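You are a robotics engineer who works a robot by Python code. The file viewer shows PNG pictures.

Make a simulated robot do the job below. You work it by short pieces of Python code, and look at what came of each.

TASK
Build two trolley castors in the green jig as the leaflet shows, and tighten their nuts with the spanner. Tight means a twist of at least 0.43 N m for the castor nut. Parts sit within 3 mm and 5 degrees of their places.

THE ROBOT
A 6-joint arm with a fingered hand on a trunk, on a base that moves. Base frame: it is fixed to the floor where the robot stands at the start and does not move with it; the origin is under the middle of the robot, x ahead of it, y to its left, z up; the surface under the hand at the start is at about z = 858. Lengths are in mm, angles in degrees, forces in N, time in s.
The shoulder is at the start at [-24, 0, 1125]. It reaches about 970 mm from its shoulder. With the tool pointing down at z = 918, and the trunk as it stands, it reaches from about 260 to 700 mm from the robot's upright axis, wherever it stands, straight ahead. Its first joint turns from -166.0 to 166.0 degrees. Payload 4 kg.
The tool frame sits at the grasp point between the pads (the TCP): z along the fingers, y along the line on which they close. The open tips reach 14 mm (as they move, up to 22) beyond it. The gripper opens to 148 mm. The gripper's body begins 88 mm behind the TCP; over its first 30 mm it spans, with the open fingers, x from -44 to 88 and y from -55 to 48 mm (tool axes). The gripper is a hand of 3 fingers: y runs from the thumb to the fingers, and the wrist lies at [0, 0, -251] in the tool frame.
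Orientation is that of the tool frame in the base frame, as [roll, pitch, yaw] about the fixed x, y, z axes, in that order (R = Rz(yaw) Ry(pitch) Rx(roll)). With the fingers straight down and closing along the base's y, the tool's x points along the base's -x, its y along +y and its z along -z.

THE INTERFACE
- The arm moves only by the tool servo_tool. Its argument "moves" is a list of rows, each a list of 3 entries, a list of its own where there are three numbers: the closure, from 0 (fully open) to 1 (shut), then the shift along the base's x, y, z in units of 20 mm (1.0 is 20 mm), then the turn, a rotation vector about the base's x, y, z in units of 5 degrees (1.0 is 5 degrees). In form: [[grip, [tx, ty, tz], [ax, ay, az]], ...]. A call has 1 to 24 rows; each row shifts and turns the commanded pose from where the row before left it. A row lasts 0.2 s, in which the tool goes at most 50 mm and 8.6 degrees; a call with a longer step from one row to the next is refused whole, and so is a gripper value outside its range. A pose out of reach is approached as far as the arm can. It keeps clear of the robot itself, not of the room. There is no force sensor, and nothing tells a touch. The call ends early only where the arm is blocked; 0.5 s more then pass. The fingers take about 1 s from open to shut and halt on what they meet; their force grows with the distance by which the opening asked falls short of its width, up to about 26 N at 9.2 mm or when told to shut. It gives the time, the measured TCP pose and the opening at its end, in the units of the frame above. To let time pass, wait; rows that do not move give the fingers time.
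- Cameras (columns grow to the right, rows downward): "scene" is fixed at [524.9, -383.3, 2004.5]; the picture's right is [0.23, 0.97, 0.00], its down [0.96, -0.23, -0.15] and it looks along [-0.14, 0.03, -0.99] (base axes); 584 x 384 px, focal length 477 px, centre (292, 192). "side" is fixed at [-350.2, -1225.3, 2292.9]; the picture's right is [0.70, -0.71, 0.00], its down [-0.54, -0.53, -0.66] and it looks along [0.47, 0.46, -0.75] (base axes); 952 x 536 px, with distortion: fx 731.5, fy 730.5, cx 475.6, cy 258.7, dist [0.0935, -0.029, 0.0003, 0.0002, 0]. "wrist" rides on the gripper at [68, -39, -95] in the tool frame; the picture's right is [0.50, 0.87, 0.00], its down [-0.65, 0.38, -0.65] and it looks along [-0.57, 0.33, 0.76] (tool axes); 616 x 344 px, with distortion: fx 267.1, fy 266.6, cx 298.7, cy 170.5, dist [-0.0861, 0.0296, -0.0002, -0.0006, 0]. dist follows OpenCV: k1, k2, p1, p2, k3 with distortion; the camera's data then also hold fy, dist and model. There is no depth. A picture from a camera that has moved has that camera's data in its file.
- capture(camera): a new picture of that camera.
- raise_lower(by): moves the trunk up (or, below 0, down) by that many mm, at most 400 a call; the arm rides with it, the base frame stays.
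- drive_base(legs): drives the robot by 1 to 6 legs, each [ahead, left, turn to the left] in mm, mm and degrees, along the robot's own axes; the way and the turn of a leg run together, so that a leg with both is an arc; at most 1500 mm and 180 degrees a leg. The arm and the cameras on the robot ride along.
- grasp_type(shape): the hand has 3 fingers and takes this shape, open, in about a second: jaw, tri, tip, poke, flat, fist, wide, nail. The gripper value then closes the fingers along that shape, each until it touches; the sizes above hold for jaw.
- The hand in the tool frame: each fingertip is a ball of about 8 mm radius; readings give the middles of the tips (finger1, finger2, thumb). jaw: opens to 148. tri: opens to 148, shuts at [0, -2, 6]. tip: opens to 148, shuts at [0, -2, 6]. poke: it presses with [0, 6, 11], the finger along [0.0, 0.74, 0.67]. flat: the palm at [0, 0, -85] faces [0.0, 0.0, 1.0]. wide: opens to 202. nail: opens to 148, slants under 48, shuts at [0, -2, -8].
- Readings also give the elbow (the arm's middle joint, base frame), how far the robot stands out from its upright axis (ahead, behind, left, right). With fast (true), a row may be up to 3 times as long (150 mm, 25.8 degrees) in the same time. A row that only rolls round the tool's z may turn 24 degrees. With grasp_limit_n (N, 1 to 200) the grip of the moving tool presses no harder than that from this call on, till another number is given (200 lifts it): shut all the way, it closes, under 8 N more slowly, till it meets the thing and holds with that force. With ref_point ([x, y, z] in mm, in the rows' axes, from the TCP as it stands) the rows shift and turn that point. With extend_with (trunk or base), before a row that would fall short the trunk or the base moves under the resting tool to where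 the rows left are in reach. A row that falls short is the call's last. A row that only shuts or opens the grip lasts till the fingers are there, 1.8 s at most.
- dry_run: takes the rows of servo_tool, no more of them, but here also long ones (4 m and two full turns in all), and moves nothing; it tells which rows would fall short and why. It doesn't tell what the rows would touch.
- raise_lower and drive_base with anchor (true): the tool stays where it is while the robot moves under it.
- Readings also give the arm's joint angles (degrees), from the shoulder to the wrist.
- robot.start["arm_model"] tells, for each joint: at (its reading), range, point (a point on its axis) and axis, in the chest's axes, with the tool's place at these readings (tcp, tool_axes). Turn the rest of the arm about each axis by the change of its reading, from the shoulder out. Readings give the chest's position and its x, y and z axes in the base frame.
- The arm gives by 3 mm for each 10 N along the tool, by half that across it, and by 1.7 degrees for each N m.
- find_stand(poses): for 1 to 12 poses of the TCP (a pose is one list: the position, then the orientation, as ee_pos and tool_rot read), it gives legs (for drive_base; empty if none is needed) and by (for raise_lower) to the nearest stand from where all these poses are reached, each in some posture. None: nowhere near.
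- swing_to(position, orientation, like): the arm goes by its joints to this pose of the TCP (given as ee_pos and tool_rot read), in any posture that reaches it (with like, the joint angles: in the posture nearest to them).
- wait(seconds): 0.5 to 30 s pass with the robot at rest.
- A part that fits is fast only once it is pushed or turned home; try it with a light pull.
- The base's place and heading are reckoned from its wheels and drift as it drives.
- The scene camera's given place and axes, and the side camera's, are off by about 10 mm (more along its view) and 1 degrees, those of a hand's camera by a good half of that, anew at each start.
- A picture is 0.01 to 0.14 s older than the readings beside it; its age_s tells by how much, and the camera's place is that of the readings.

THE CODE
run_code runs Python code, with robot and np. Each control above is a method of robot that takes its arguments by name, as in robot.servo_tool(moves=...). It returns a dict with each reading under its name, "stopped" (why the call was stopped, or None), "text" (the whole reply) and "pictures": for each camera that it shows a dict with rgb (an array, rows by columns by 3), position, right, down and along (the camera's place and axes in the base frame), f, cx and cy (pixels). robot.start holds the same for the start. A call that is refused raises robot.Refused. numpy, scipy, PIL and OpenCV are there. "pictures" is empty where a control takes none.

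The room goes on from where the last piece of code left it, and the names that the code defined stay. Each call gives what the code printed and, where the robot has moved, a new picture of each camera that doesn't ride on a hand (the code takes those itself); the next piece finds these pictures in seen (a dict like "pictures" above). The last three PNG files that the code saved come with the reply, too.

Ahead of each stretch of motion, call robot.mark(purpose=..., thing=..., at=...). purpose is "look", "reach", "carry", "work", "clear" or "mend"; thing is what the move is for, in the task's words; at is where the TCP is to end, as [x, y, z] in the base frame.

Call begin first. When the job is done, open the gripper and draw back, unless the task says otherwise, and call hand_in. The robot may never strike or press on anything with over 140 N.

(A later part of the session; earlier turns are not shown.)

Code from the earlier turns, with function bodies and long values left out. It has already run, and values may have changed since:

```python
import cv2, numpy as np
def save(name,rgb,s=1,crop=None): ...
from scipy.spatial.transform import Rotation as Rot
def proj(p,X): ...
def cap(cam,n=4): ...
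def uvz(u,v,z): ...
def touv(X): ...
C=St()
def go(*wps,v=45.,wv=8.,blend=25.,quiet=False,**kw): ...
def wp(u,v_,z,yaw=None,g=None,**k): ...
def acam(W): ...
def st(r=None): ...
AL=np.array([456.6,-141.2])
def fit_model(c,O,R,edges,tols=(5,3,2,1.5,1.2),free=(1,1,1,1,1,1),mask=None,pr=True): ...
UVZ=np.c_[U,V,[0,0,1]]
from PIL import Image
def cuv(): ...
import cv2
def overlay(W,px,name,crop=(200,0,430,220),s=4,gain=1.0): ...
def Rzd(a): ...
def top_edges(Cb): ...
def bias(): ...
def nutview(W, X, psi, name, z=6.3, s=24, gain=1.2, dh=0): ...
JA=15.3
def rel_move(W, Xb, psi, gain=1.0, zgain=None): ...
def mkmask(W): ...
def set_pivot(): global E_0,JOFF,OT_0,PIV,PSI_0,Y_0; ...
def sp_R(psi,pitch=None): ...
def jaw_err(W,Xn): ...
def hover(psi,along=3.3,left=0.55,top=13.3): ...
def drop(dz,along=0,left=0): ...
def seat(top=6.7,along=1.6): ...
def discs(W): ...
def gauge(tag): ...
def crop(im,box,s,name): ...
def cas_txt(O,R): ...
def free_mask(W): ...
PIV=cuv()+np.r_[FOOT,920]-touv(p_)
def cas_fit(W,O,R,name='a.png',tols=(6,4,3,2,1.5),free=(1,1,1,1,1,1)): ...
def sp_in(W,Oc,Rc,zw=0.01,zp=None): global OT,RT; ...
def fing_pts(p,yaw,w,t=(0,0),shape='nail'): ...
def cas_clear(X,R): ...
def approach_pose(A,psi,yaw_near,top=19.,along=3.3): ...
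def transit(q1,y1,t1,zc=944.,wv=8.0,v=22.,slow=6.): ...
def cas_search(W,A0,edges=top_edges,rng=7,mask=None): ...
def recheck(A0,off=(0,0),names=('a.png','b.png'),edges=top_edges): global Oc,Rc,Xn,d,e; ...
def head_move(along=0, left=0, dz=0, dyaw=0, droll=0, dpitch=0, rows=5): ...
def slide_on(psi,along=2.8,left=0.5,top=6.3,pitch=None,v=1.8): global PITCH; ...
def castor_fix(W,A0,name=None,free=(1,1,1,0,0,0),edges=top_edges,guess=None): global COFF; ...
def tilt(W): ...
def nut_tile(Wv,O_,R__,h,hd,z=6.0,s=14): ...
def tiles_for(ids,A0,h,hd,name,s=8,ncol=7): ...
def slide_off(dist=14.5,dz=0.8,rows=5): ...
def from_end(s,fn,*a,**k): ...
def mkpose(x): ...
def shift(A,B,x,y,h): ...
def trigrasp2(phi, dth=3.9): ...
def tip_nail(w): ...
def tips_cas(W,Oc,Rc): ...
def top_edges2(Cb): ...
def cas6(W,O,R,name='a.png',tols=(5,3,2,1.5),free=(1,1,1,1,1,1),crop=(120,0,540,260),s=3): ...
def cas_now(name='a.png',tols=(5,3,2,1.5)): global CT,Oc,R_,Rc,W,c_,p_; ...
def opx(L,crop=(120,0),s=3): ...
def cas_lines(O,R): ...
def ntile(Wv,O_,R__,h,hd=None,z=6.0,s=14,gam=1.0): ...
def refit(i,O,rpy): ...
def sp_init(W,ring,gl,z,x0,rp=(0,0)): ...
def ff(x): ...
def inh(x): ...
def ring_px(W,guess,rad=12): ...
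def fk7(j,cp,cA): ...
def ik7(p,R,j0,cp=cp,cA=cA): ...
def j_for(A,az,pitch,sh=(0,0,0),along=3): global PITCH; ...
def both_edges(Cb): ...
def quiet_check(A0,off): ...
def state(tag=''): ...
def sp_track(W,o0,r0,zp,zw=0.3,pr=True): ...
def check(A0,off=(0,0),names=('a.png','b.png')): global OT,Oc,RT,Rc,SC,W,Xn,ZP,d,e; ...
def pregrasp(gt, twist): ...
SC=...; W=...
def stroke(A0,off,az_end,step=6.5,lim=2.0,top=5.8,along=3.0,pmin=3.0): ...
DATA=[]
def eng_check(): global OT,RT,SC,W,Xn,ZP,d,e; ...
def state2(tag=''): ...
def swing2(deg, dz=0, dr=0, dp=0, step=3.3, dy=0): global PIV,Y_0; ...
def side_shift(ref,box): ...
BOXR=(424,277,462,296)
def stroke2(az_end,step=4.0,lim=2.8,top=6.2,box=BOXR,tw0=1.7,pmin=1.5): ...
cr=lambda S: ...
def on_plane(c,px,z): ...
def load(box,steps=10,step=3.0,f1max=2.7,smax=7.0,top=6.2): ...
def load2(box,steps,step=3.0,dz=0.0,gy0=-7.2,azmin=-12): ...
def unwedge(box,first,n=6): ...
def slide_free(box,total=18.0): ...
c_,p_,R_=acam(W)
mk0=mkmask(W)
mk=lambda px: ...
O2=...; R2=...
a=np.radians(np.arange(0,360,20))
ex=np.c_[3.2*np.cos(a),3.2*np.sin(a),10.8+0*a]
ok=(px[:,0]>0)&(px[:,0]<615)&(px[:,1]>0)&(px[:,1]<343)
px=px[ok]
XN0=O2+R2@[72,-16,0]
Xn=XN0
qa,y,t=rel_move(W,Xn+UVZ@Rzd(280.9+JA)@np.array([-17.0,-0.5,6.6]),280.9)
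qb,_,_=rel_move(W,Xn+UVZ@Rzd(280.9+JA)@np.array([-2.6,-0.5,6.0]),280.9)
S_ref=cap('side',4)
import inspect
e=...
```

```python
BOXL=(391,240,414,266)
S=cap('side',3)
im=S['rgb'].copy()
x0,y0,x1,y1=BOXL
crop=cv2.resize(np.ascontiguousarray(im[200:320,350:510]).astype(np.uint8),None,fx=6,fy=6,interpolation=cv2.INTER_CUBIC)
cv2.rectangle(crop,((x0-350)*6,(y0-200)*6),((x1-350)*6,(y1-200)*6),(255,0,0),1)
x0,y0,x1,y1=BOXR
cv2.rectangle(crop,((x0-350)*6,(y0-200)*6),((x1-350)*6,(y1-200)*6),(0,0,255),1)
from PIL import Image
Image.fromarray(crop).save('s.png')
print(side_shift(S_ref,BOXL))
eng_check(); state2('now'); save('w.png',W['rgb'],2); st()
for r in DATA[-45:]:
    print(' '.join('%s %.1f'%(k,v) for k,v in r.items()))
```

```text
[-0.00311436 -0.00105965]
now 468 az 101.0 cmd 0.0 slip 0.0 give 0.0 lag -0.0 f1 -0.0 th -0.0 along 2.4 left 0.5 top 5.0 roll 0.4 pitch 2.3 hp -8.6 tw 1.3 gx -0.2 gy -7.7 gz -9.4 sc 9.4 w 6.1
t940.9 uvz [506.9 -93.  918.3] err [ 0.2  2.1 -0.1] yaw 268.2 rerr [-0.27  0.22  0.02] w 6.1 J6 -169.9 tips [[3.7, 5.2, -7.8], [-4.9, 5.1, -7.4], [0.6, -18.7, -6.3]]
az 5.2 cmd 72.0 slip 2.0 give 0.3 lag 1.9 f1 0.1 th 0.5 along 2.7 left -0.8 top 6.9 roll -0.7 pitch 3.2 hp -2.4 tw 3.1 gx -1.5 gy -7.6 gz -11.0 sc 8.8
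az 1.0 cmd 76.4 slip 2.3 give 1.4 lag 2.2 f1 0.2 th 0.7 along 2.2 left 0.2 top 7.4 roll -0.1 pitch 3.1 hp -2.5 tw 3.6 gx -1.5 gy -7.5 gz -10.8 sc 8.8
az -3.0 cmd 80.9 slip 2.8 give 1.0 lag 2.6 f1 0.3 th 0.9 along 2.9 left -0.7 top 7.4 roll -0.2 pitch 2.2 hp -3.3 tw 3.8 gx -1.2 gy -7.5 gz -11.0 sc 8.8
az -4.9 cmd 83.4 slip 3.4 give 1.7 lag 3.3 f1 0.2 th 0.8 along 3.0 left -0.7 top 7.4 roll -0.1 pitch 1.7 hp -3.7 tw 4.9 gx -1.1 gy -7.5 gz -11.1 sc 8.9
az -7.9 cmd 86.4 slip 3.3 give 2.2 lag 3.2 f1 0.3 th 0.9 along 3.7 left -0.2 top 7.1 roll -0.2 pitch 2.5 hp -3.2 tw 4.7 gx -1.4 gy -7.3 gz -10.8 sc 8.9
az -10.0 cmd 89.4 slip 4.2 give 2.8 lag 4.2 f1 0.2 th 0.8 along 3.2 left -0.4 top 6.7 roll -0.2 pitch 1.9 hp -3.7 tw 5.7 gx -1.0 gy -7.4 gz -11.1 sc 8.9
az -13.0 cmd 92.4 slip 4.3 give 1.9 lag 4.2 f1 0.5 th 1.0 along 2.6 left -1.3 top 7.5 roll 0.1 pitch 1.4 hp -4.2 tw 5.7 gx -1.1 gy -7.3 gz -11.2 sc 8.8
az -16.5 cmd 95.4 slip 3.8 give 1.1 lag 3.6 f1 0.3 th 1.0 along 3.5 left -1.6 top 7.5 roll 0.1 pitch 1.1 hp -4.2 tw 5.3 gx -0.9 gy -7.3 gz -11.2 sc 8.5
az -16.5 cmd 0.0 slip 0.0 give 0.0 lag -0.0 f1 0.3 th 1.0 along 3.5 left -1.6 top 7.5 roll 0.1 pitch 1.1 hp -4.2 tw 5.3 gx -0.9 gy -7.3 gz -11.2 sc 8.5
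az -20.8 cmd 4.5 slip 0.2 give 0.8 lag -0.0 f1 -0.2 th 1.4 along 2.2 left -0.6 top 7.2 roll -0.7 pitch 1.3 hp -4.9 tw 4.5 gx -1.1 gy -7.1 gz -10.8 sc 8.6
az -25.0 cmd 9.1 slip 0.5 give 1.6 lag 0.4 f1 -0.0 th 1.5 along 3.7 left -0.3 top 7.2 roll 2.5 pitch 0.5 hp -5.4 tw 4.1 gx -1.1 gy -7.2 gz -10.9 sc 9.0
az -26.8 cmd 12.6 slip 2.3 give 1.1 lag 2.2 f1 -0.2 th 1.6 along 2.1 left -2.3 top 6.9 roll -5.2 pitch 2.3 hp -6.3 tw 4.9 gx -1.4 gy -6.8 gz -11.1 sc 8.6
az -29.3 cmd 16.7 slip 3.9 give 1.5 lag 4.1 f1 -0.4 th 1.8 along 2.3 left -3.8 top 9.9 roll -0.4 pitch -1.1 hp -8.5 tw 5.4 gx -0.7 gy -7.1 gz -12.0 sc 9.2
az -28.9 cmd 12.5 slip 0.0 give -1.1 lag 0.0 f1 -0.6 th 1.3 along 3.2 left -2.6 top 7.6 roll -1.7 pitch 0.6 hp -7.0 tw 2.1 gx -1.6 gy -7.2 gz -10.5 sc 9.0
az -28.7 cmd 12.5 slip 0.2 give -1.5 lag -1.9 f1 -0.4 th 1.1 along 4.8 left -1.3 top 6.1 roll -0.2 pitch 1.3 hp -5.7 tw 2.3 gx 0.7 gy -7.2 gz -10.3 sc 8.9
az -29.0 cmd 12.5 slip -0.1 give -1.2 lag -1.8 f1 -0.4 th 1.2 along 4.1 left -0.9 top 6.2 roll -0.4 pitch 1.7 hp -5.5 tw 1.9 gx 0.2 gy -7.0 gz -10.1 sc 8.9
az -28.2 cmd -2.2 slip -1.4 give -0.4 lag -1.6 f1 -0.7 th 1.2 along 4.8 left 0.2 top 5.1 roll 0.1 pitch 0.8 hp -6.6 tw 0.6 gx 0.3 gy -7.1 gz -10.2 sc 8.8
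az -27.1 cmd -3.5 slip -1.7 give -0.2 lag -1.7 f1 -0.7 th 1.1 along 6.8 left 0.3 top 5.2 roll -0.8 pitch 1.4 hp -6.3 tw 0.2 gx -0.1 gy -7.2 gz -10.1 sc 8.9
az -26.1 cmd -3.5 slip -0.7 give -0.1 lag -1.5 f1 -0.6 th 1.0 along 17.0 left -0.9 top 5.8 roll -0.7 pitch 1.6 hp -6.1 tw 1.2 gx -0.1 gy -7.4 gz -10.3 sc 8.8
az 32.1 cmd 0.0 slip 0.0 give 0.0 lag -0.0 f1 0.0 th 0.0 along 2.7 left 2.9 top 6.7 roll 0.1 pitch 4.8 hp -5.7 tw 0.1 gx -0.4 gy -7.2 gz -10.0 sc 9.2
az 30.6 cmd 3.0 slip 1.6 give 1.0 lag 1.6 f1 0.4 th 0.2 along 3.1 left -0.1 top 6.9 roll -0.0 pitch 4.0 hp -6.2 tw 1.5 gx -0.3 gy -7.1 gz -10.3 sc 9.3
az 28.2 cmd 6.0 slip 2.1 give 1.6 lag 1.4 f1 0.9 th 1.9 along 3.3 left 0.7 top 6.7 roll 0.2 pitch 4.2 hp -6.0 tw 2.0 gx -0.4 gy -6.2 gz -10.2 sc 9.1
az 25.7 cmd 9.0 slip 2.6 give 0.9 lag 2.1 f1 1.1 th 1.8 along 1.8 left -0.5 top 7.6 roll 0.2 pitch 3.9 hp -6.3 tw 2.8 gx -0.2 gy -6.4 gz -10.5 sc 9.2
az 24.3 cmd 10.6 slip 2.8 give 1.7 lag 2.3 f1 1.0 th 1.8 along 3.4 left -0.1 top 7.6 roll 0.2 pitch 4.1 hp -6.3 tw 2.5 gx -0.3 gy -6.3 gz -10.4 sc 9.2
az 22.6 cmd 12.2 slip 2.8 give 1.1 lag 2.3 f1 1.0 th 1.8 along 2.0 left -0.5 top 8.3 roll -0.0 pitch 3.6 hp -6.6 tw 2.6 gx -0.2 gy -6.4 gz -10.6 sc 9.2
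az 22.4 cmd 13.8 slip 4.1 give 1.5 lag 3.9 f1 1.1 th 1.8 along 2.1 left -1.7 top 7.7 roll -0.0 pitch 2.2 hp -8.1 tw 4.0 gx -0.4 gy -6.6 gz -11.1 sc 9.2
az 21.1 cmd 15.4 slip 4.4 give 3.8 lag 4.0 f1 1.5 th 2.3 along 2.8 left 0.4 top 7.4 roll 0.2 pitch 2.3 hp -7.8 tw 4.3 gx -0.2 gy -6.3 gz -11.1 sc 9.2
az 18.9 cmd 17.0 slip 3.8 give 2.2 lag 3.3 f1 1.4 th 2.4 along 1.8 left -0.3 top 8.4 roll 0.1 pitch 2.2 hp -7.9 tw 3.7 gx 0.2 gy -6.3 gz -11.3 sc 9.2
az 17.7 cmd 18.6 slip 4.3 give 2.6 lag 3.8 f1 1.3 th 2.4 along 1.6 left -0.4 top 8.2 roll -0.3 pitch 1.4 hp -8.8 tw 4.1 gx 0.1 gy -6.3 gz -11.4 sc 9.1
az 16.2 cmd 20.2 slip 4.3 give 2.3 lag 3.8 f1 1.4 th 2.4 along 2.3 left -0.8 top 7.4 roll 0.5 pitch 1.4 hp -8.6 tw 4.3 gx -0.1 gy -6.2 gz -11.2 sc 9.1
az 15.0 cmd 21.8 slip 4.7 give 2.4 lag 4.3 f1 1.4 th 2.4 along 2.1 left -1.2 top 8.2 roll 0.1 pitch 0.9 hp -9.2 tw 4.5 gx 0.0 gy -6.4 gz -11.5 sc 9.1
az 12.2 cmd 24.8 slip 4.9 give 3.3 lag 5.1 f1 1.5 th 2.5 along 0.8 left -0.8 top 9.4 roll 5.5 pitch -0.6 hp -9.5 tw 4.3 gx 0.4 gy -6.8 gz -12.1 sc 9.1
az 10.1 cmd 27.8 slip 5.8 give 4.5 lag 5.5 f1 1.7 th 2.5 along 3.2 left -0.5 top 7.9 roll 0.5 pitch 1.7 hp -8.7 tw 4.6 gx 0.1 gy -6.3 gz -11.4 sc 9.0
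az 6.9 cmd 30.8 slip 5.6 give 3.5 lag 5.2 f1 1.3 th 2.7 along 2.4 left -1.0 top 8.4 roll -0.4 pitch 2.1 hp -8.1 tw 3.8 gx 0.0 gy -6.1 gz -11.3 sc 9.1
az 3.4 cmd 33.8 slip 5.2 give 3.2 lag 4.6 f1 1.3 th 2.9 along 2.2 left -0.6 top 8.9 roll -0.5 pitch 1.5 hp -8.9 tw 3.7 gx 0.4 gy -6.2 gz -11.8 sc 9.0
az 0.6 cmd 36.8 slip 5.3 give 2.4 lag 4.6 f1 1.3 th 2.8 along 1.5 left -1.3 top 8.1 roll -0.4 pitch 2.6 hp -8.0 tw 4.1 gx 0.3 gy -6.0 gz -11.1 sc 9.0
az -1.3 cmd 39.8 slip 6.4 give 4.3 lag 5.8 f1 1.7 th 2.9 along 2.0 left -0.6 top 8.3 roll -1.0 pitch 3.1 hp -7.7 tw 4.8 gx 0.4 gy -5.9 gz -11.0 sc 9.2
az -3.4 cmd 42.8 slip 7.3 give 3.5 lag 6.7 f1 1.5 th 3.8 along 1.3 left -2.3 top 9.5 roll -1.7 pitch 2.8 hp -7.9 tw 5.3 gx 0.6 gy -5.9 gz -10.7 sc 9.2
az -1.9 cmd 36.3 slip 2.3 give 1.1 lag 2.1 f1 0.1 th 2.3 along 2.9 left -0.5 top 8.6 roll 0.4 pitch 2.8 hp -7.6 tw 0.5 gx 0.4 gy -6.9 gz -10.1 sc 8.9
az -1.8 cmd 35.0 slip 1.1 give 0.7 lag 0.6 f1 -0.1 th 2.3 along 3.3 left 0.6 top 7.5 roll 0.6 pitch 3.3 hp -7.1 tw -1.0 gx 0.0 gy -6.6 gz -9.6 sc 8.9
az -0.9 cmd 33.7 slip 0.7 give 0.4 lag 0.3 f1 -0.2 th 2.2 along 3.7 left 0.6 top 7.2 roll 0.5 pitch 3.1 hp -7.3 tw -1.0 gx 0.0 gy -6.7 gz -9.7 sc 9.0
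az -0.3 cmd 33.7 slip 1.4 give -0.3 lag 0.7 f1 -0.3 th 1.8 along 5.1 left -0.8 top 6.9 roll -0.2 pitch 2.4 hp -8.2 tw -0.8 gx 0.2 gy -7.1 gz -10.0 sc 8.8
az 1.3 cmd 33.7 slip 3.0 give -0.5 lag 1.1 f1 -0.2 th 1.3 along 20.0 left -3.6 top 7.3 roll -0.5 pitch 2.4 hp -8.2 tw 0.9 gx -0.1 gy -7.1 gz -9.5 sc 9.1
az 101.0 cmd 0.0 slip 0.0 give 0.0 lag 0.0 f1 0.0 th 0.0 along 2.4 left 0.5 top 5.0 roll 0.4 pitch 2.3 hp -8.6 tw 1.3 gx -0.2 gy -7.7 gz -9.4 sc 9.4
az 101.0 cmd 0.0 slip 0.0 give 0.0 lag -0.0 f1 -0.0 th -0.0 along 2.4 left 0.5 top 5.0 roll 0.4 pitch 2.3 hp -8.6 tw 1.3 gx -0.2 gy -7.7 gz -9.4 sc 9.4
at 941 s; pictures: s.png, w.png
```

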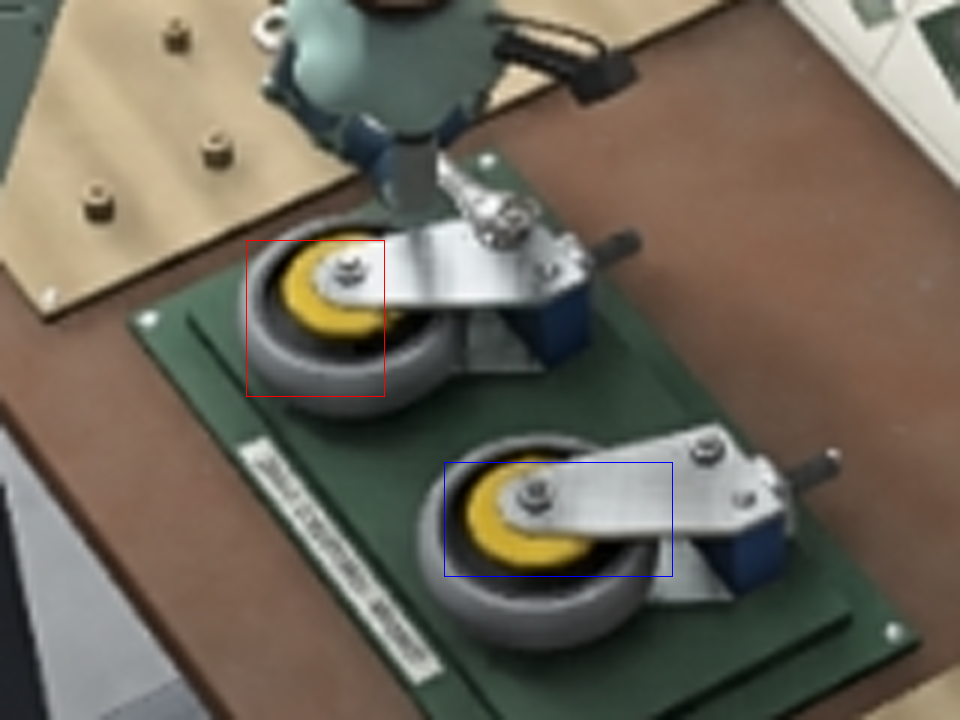

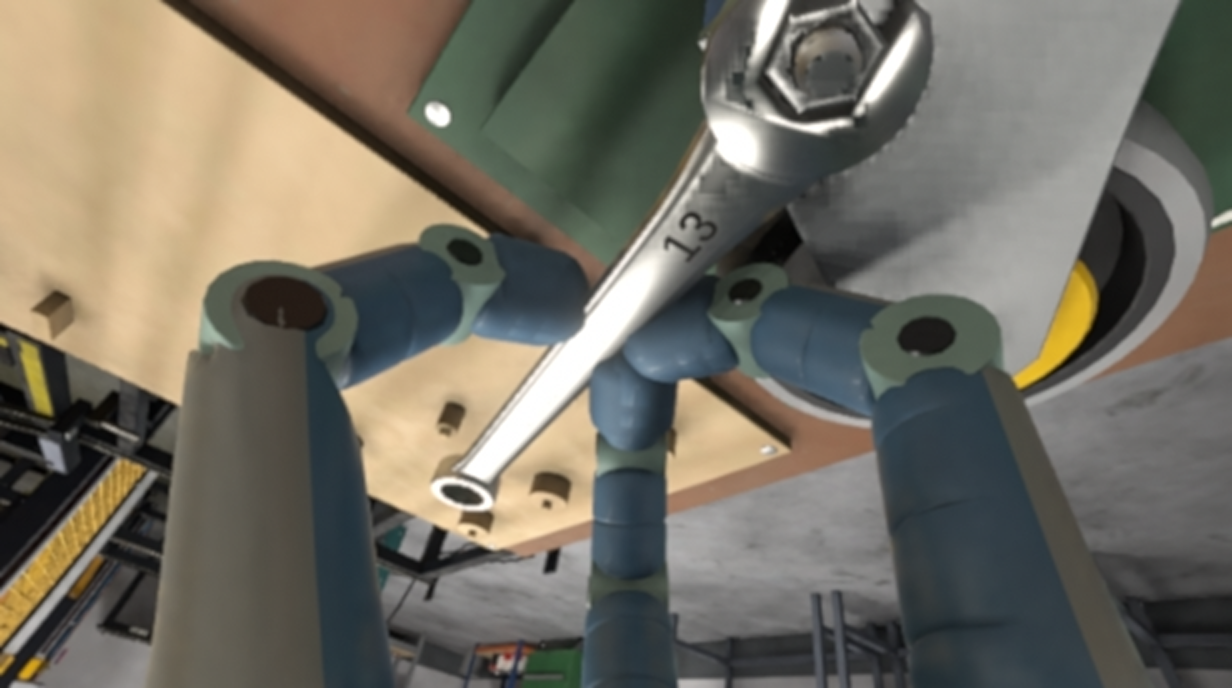

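```python
BOXL=(391,243,416,267)
pe=PIV+Rzd(-90)@(cuv()-PIV)
robot.mark(purpose="work",thing="left castor's block nut",at=list(uvz(*pe)))
stroke2(73,step=7.0,lim=3.5,top=5.8,box=BOXL,tw0=1.5); st()
```

```text
side 0.10 -0.09 469 az 93.7 cmd 7.0 slip -0.3 give 0.1 lag -0.5 f1 -0.0 th 0.0 along 1.5 left 1.0 top 4.7 roll -0.0 pitch 2.2 hp -8.8 tw 1.1 gx -0.2 gy -7.6 gz -9.3 sc 9.6 w 6.1
side 0.14 -0.15 470 az 87.1 cmd 13.9 slip 0.0 give -0.3 lag 0.1 f1 0.1 th 0.1 along 1.7 left -0.2 top 4.9 roll 2.2 pitch 1.5 hp -8.8 tw 1.6 gx 0.1 gy -7.9 gz -9.9 sc 9.3 w 6.1
side 0.01 -0.14 471 az 80.1 cmd 21.0 slip 0.1 give -0.7 lag 0.2 f1 -0.0 th 0.0 along 1.8 left -0.7 top 5.1 roll 1.6 pitch 1.5 hp -9.0 tw 1.6 gx 0.1 gy -7.9 gz -9.8 sc 8.9 w 6.1
side 0.05 -0.15 472 az 73.3 cmd 28.1 slip 0.4 give -0.3 lag 0.1 f1 0.0 th -0.0 along 1.6 left -0.3 top 4.8 roll -3.8 pitch 4.9 hp -7.1 tw 2.0 gx -0.0 gy -7.5 gz -9.3 sc 8.6 w 6.1
t945.1 uvz [540.5 -91.6 920.3] err [1.1 0.8 1.2] yaw 239.8 rerr [-0.22  0.35 -0.32] w 6.1 J6 -132.6 tips [[3.7, 5.2, -7.8], [-4.9, 5.1, -7.4], [0.6, -18.7, -6.3]]
at 945 s; pictures: scene, side, b.png, w.png
```

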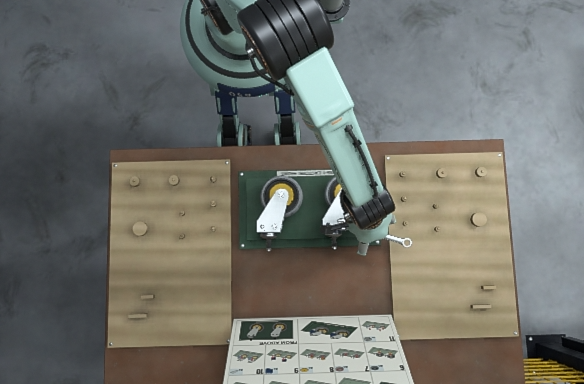

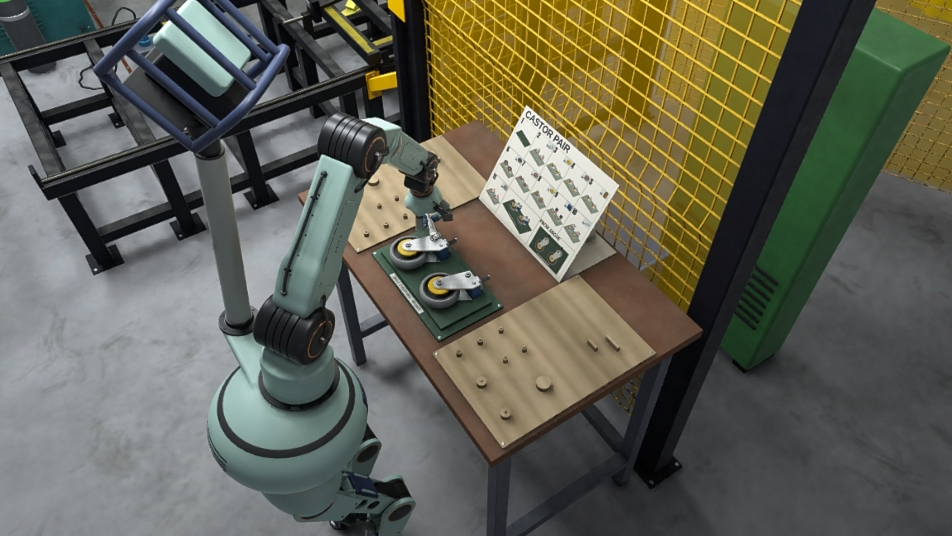

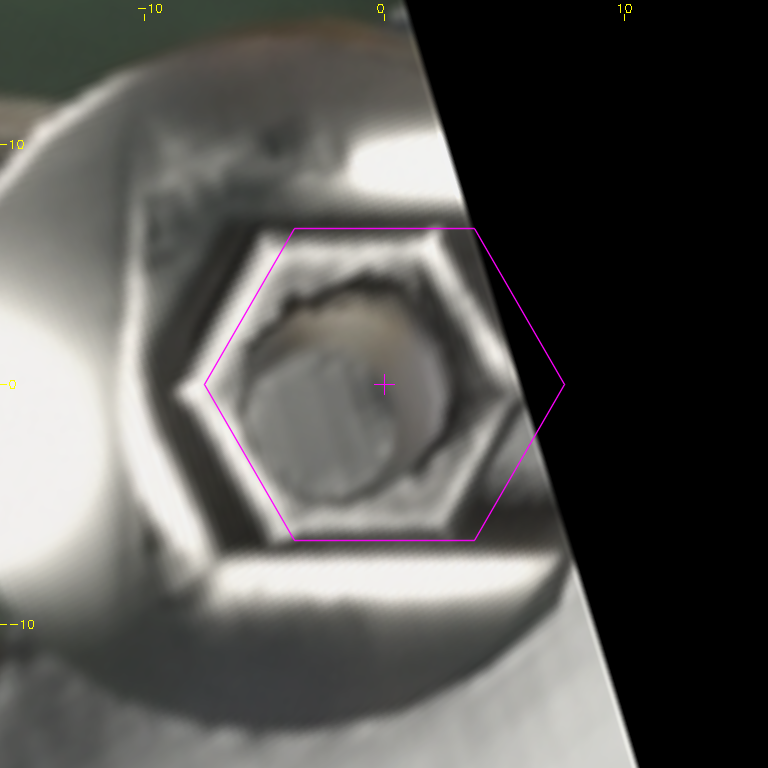

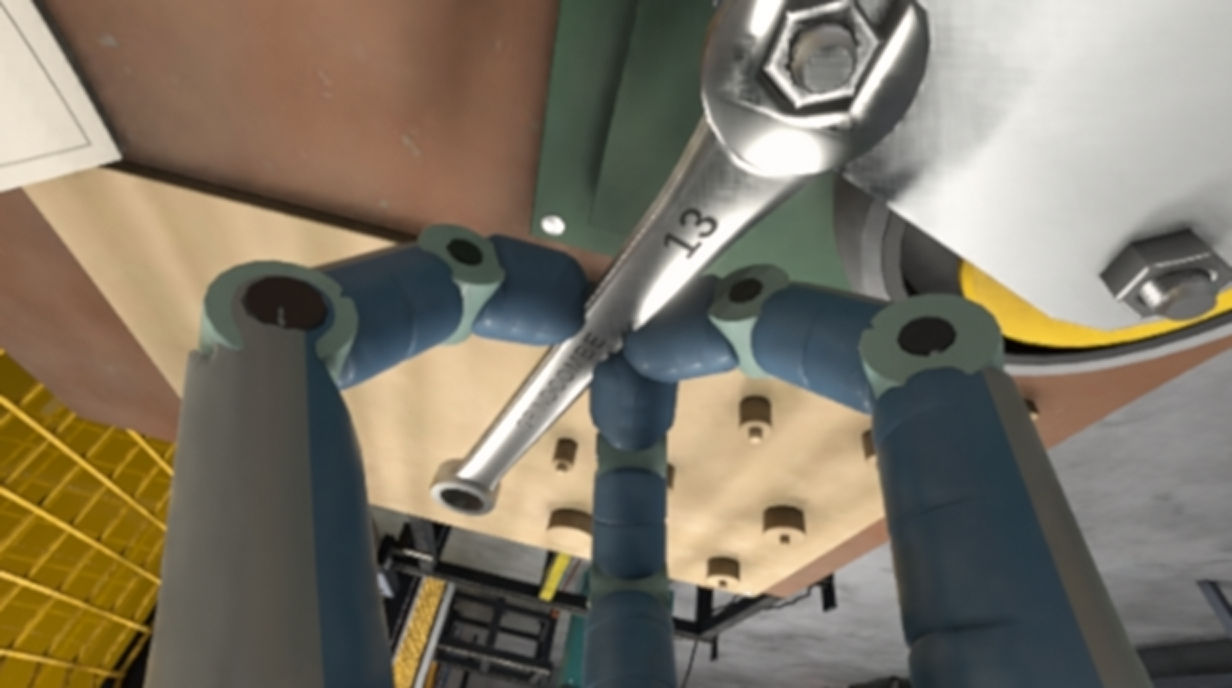

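```python
stroke2(38,step=7.0,lim=3.5,top=5.8,box=BOXL,tw0=1.5); st()
```

```text
side 0.12 -0.17 473 az 66.3 cmd 35.2 slip 0.5 give -0.7 lag 0.5 f1 0.1 th 0.0 along 1.7 left -1.2 top 5.8 roll 0.9 pitch 3.5 hp -7.4 tw 1.6 gx 0.3 gy -7.8 gz -9.5 sc 9.1 w 6.1
side 0.16 -0.20 474 az 59.5 cmd 42.2 slip 0.7 give 0.8 lag 0.9 f1 0.3 th -0.0 along 2.7 left -0.3 top 5.0 roll 0.5 pitch 3.2 hp -7.8 tw 2.3 gx 0.3 gy -7.8 gz -9.5 sc 9.2 w 6.1
side 0.15 -0.17 475 az 53.1 cmd 47.6 slip -0.3 give -0.5 lag -0.4 f1 0.0 th 0.0 along 2.2 left -0.4 top 6.2 roll 0.1 pitch 3.1 hp -8.0 tw 1.3 gx 0.2 gy -7.7 gz -9.4 sc 9.2 w 6.1
side 0.13 -0.19 476 az 48.6 cmd 52.7 slip 0.2 give -0.2 lag 0.1 f1 0.1 th 0.1 along 3.1 left -0.7 top 4.7 roll 0.1 pitch 2.6 hp -8.4 tw 2.0 gx -0.1 gy -7.6 gz -9.4 sc 9.1 w 6.1
side 0.12 -0.16 477 az 43.0 cmd 58.0 slip -0.0 give -1.0 lag -0.2 f1 0.2 th 0.1 along 3.4 left -1.3 top 5.4 roll 1.0 pitch 3.8 hp -7.1 tw 1.2 gx 0.3 gy -7.6 gz -9.3 sc 9.4 w 6.1
side 0.11 -0.17 478 az 37.7 cmd 63.0 slip -0.4 give -0.4 lag -0.5 f1 0.1 th 0.1 along 2.7 left -0.2 top 5.7 roll 0.6 pitch 3.7 hp -7.3 tw 1.1 gx 0.2 gy -7.6 gz -9.4 sc 9.3 w 6.1
t950.0 uvz [ 575.9 -109.4  921.4] err [0.3 1.1 1.9] yaw 204.9 rerr [-0.06  0.36  0.11] w 6.1 J6 -87.2 tips [[3.7, 5.2, -7.8], [-4.9, 5.1, -7.4], [0.6, -18.7, -6.3]]
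at 950 s; pictures: scene, side, b.png, w.png
```

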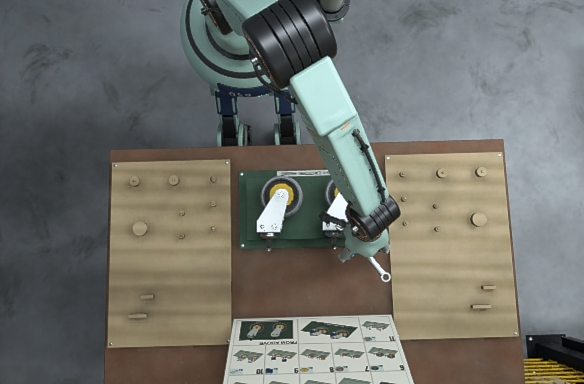

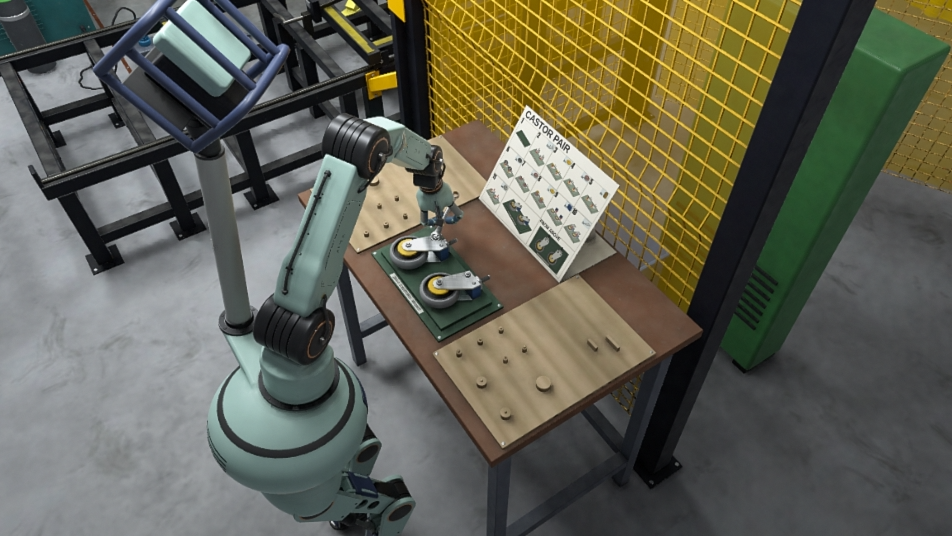

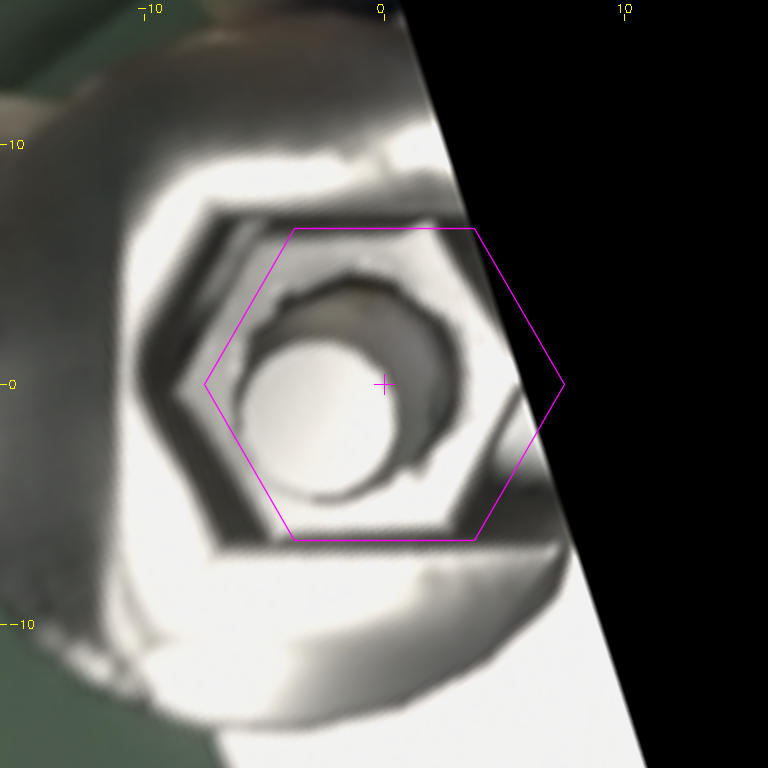

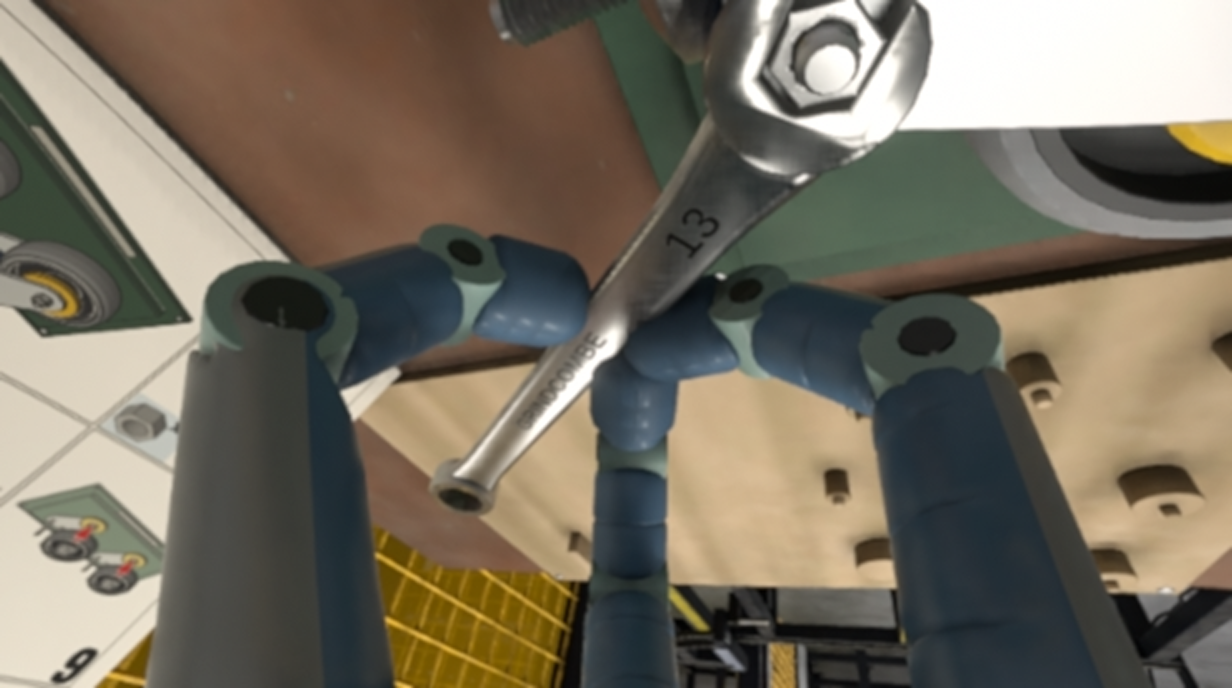

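```python
stroke2(3,step=7.0,lim=3.2,top=5.9,box=BOXL,tw0=1.5); st()
```

```text
side 0.11 -0.19 479 az 30.4 cmd 69.9 slip -0.7 give -1.2 lag -0.9 f1 -0.0 th 0.1 along 1.9 left -0.6 top 6.6 roll 0.7 pitch 3.3 hp -7.3 tw 0.9 gx 0.5 gy -7.7 gz -9.8 sc 9.2 w 6.1
side 0.13 -0.19 480 az 25.0 cmd 76.8 slip 0.8 give 0.3 lag 0.7 f1 0.3 th 0.2 along 2.3 left -0.8 top 6.2 roll 0.6 pitch 3.7 hp -7.2 tw 2.1 gx 0.4 gy -7.7 gz -9.6 sc 9.1 w 6.1
side 0.13 -0.18 481 az 19.6 cmd 82.3 slip 0.9 give 0.6 lag 0.9 f1 0.2 th 0.1 along 2.9 left -0.8 top 6.0 roll 1.1 pitch 3.2 hp -7.6 tw 2.2 gx 0.5 gy -7.8 gz -9.9 sc 9.1 w 6.1
side 0.14 -0.19 482 az 13.5 cmd 87.8 slip 0.3 give 0.1 lag 0.1 f1 0.3 th 0.1 along 2.3 left -0.5 top 6.2 roll 0.8 pitch 3.3 hp -7.7 tw 1.8 gx 0.6 gy -7.7 gz -9.8 sc 9.3 w 6.1
side 0.11 -0.15 483 az 9.1 cmd 93.1 slip 1.1 give 0.3 lag 1.1 f1 0.4 th 0.1 along 2.4 left -1.3 top 5.8 roll 0.8 pitch 3.3 hp -7.8 tw 2.6 gx 0.4 gy -7.8 gz -9.7 sc 9.2 w 6.1
side 0.10 -0.13 484 az 3.5 cmd 99.1 slip 1.6 give 0.5 lag 1.4 f1 0.4 th 0.6 along 2.4 left -1.2 top 6.4 roll 0.2 pitch 2.6 hp -8.2 tw 3.1 gx 0.5 gy -7.4 gz -10.1 sc 9.0 w 6.1
t954.9 uvz [ 594.7 -145.1  920.4] err [-0.4  2.4  1.4] yaw 168.6 rerr [-0.03  0.22  0.32] w 6.1 J6 -46.3 tips [[3.7, 5.2, -7.8], [-4.9, 5.1, -7.4], [0.6, -18.7, -6.3]]
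at 955 s; pictures: scene, side, b.png, w.png
```

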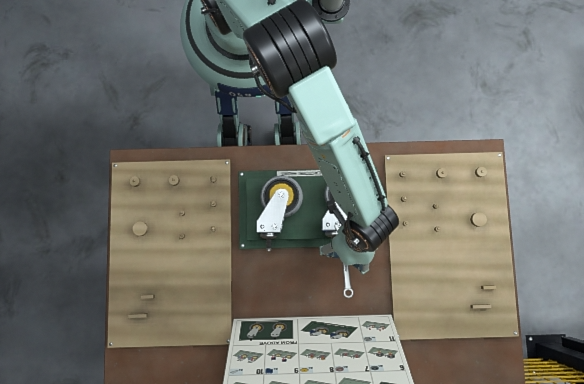

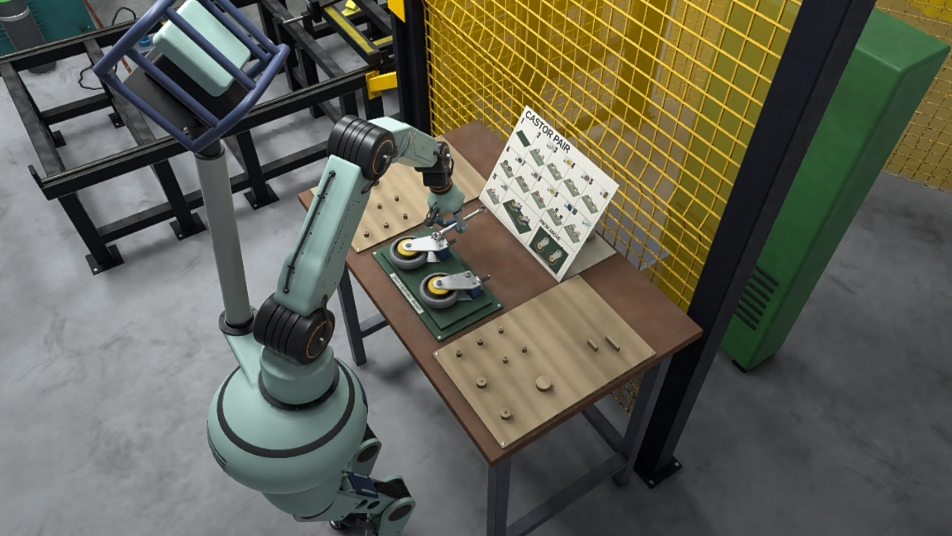

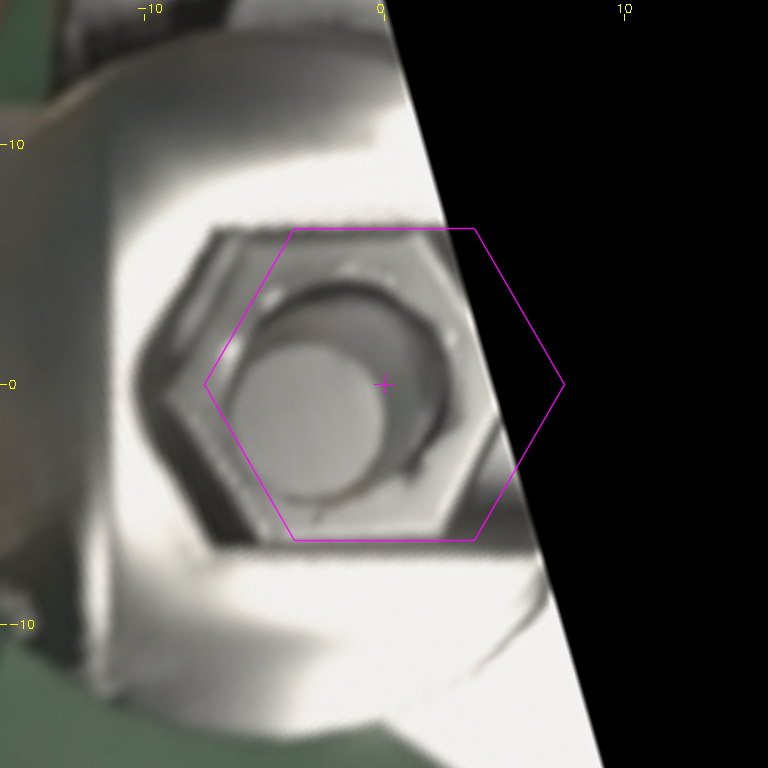

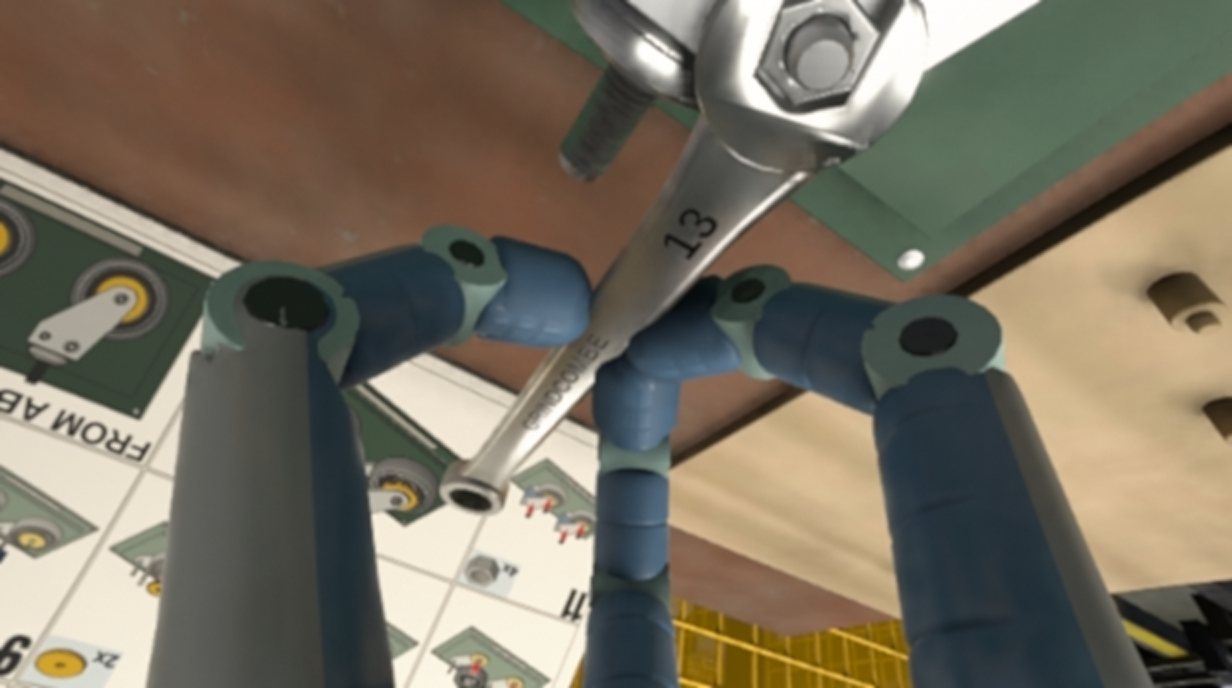

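```python
stroke2(-12,step=5.2,lim=4.5,top=6.4,box=BOXL,tw0=1.5); st()
```

```text
side 0.06 -0.11 485 az -0.1 cmd 104.3 slip 3.2 give 2.3 lag 2.9 f1 1.3 th 1.4 along 2.4 left -0.8 top 6.7 roll 0.4 pitch 2.8 hp -8.1 tw 4.8 gx 0.5 gy -7.1 gz -10.0 sc 8.7 w 6.1
side 0.07 -0.10 486 az -3.1 cmd 108.3 slip 4.2 give 3.2 lag 3.9 f1 1.6 th 1.8 along 1.9 left -0.9 top 5.7 roll 0.5 pitch 2.4 hp -8.1 tw 5.8 gx 1.0 gy -7.1 gz -10.4 sc 8.8 w 6.1
side 0.08 -0.08 487 az -7.3 cmd 112.8 slip 4.4 give 3.6 lag 4.0 f1 1.0 th 1.9 along 1.6 left -0.4 top 6.8 roll 0.4 pitch 2.6 hp -8.3 tw 5.6 gx 0.7 gy -6.9 gz -10.1 sc 8.8 w 6.2
side 0.07 -0.03 488 az -12.0 cmd 117.4 slip 4.3 give 2.9 lag 3.8 f1 1.4 th 2.0 along 2.1 left -1.0 top 6.3 roll -0.1 pitch 3.2 hp -7.9 tw 6.2 gx 0.9 gy -6.9 gz -9.9 sc 8.9 w 6.2
t958.0 uvz [ 595.8 -164.9  920.4] err [0.4 4.1 1.6] yaw 150.2 rerr [ 0.01 -0.19  0.05] w 6.2 J6 -27.6 tips [[3.7, 6.1, -8.1], [-5.0, 6.2, -8.6], [0.2, -18.1, -6.6]]
at 958 s; pictures: scene, side, b.png, w.png
```

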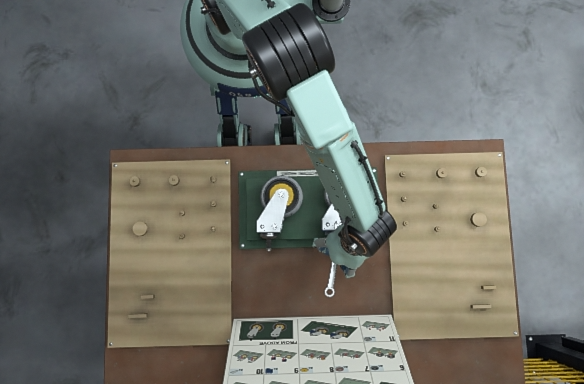

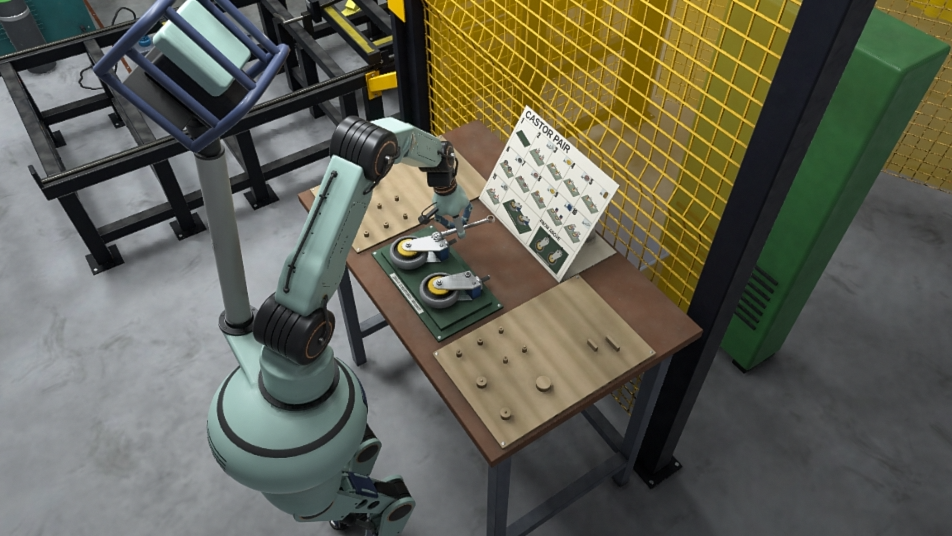

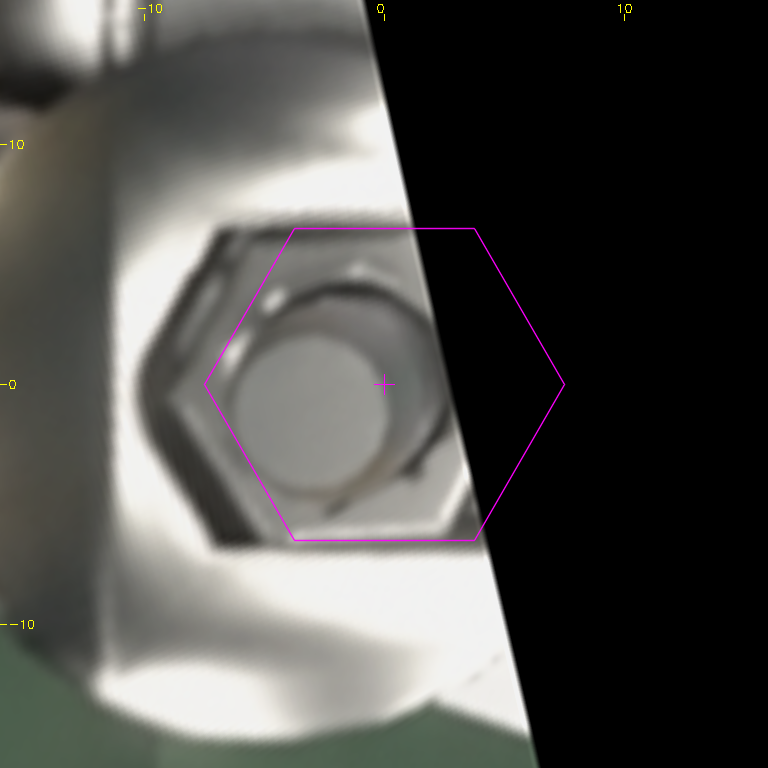

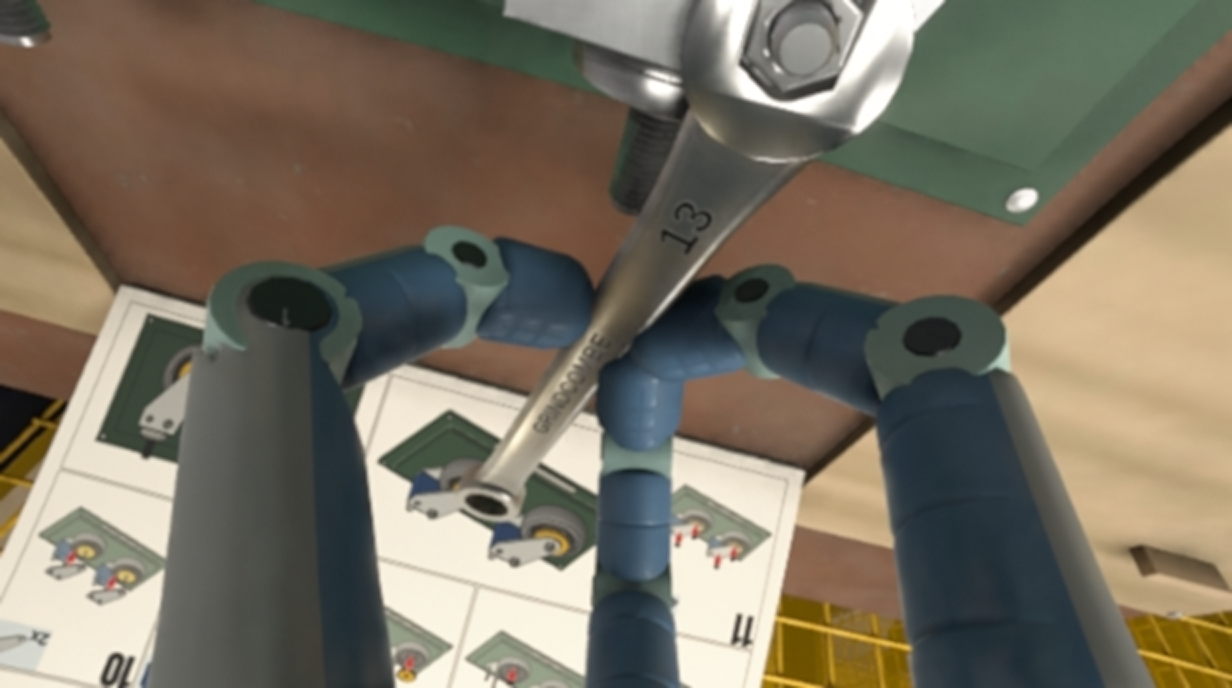

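```python
def load3(box,steps,step=3.0,shmax=0.35):
    row=DATA[-1]; s0=row['slip']; sh0=side_shift(S_ref,box)
    for k in range(steps):
        swing2(step,step=1.5,dy=np.clip(row['tw']-5.0,0,0.6)); eng_check(); sh=side_shift(S_ref,box); row=state2('side %.2f %.2f'%tuple(sh))
        if row['f1']>2.8 or row['th']>3.2 or row['slip']>s0+2.8 or row['top']>8.6 or abs(row['roll'])>10 or SC<0.6 or row['gz']>-6 or row['gz']<-12.6 or abs(row['along']-2.5)>3.0 or np.hypot(*(sh-sh0))>shmax or row['left']<-2.6: print('halt'); break
    nutview(W,Xn,e[2],'b.png',gain=0.95); save('w.png',W['rgb'],2); st()
load3(BOXL,3)
```

```text
side 0.04 -0.02 489 az -13.5 cmd 120.4 slip 5.8 give 4.2 lag 5.4 f1 1.6 th 2.2 along 1.9 left -1.2 top 7.2 roll 0.2 pitch 2.7 hp -8.1 tw 6.6 gx 1.1 gy -6.8 gz -10.1 sc 9.0 w 6.2
side 0.03 0.42 490 az -15.5 cmd 123.4 slip 6.9 give 3.7 lag 6.5 f1 1.8 th 2.4 along 2.3 left -2.9 top 7.9 roll -1.1 pitch 2.7 hp -8.3 tw 7.5 gx 1.1 gy -6.7 gz -10.2 sc 9.2 w 6.2
halt
t959.3 uvz [ 595.5 -170.7  920.9] err [1.7 5.2 2.1] yaw 145.4 rerr [0.2  0.05 0.17] w 6.2 J6 -23.9 tips [[5.4, 6.0, -8.1], [-3.9, 5.8, -8.1], [0.2, -18.1, -6.6]]
at 959 s; pictures: scene, side, b.png, w.png
```

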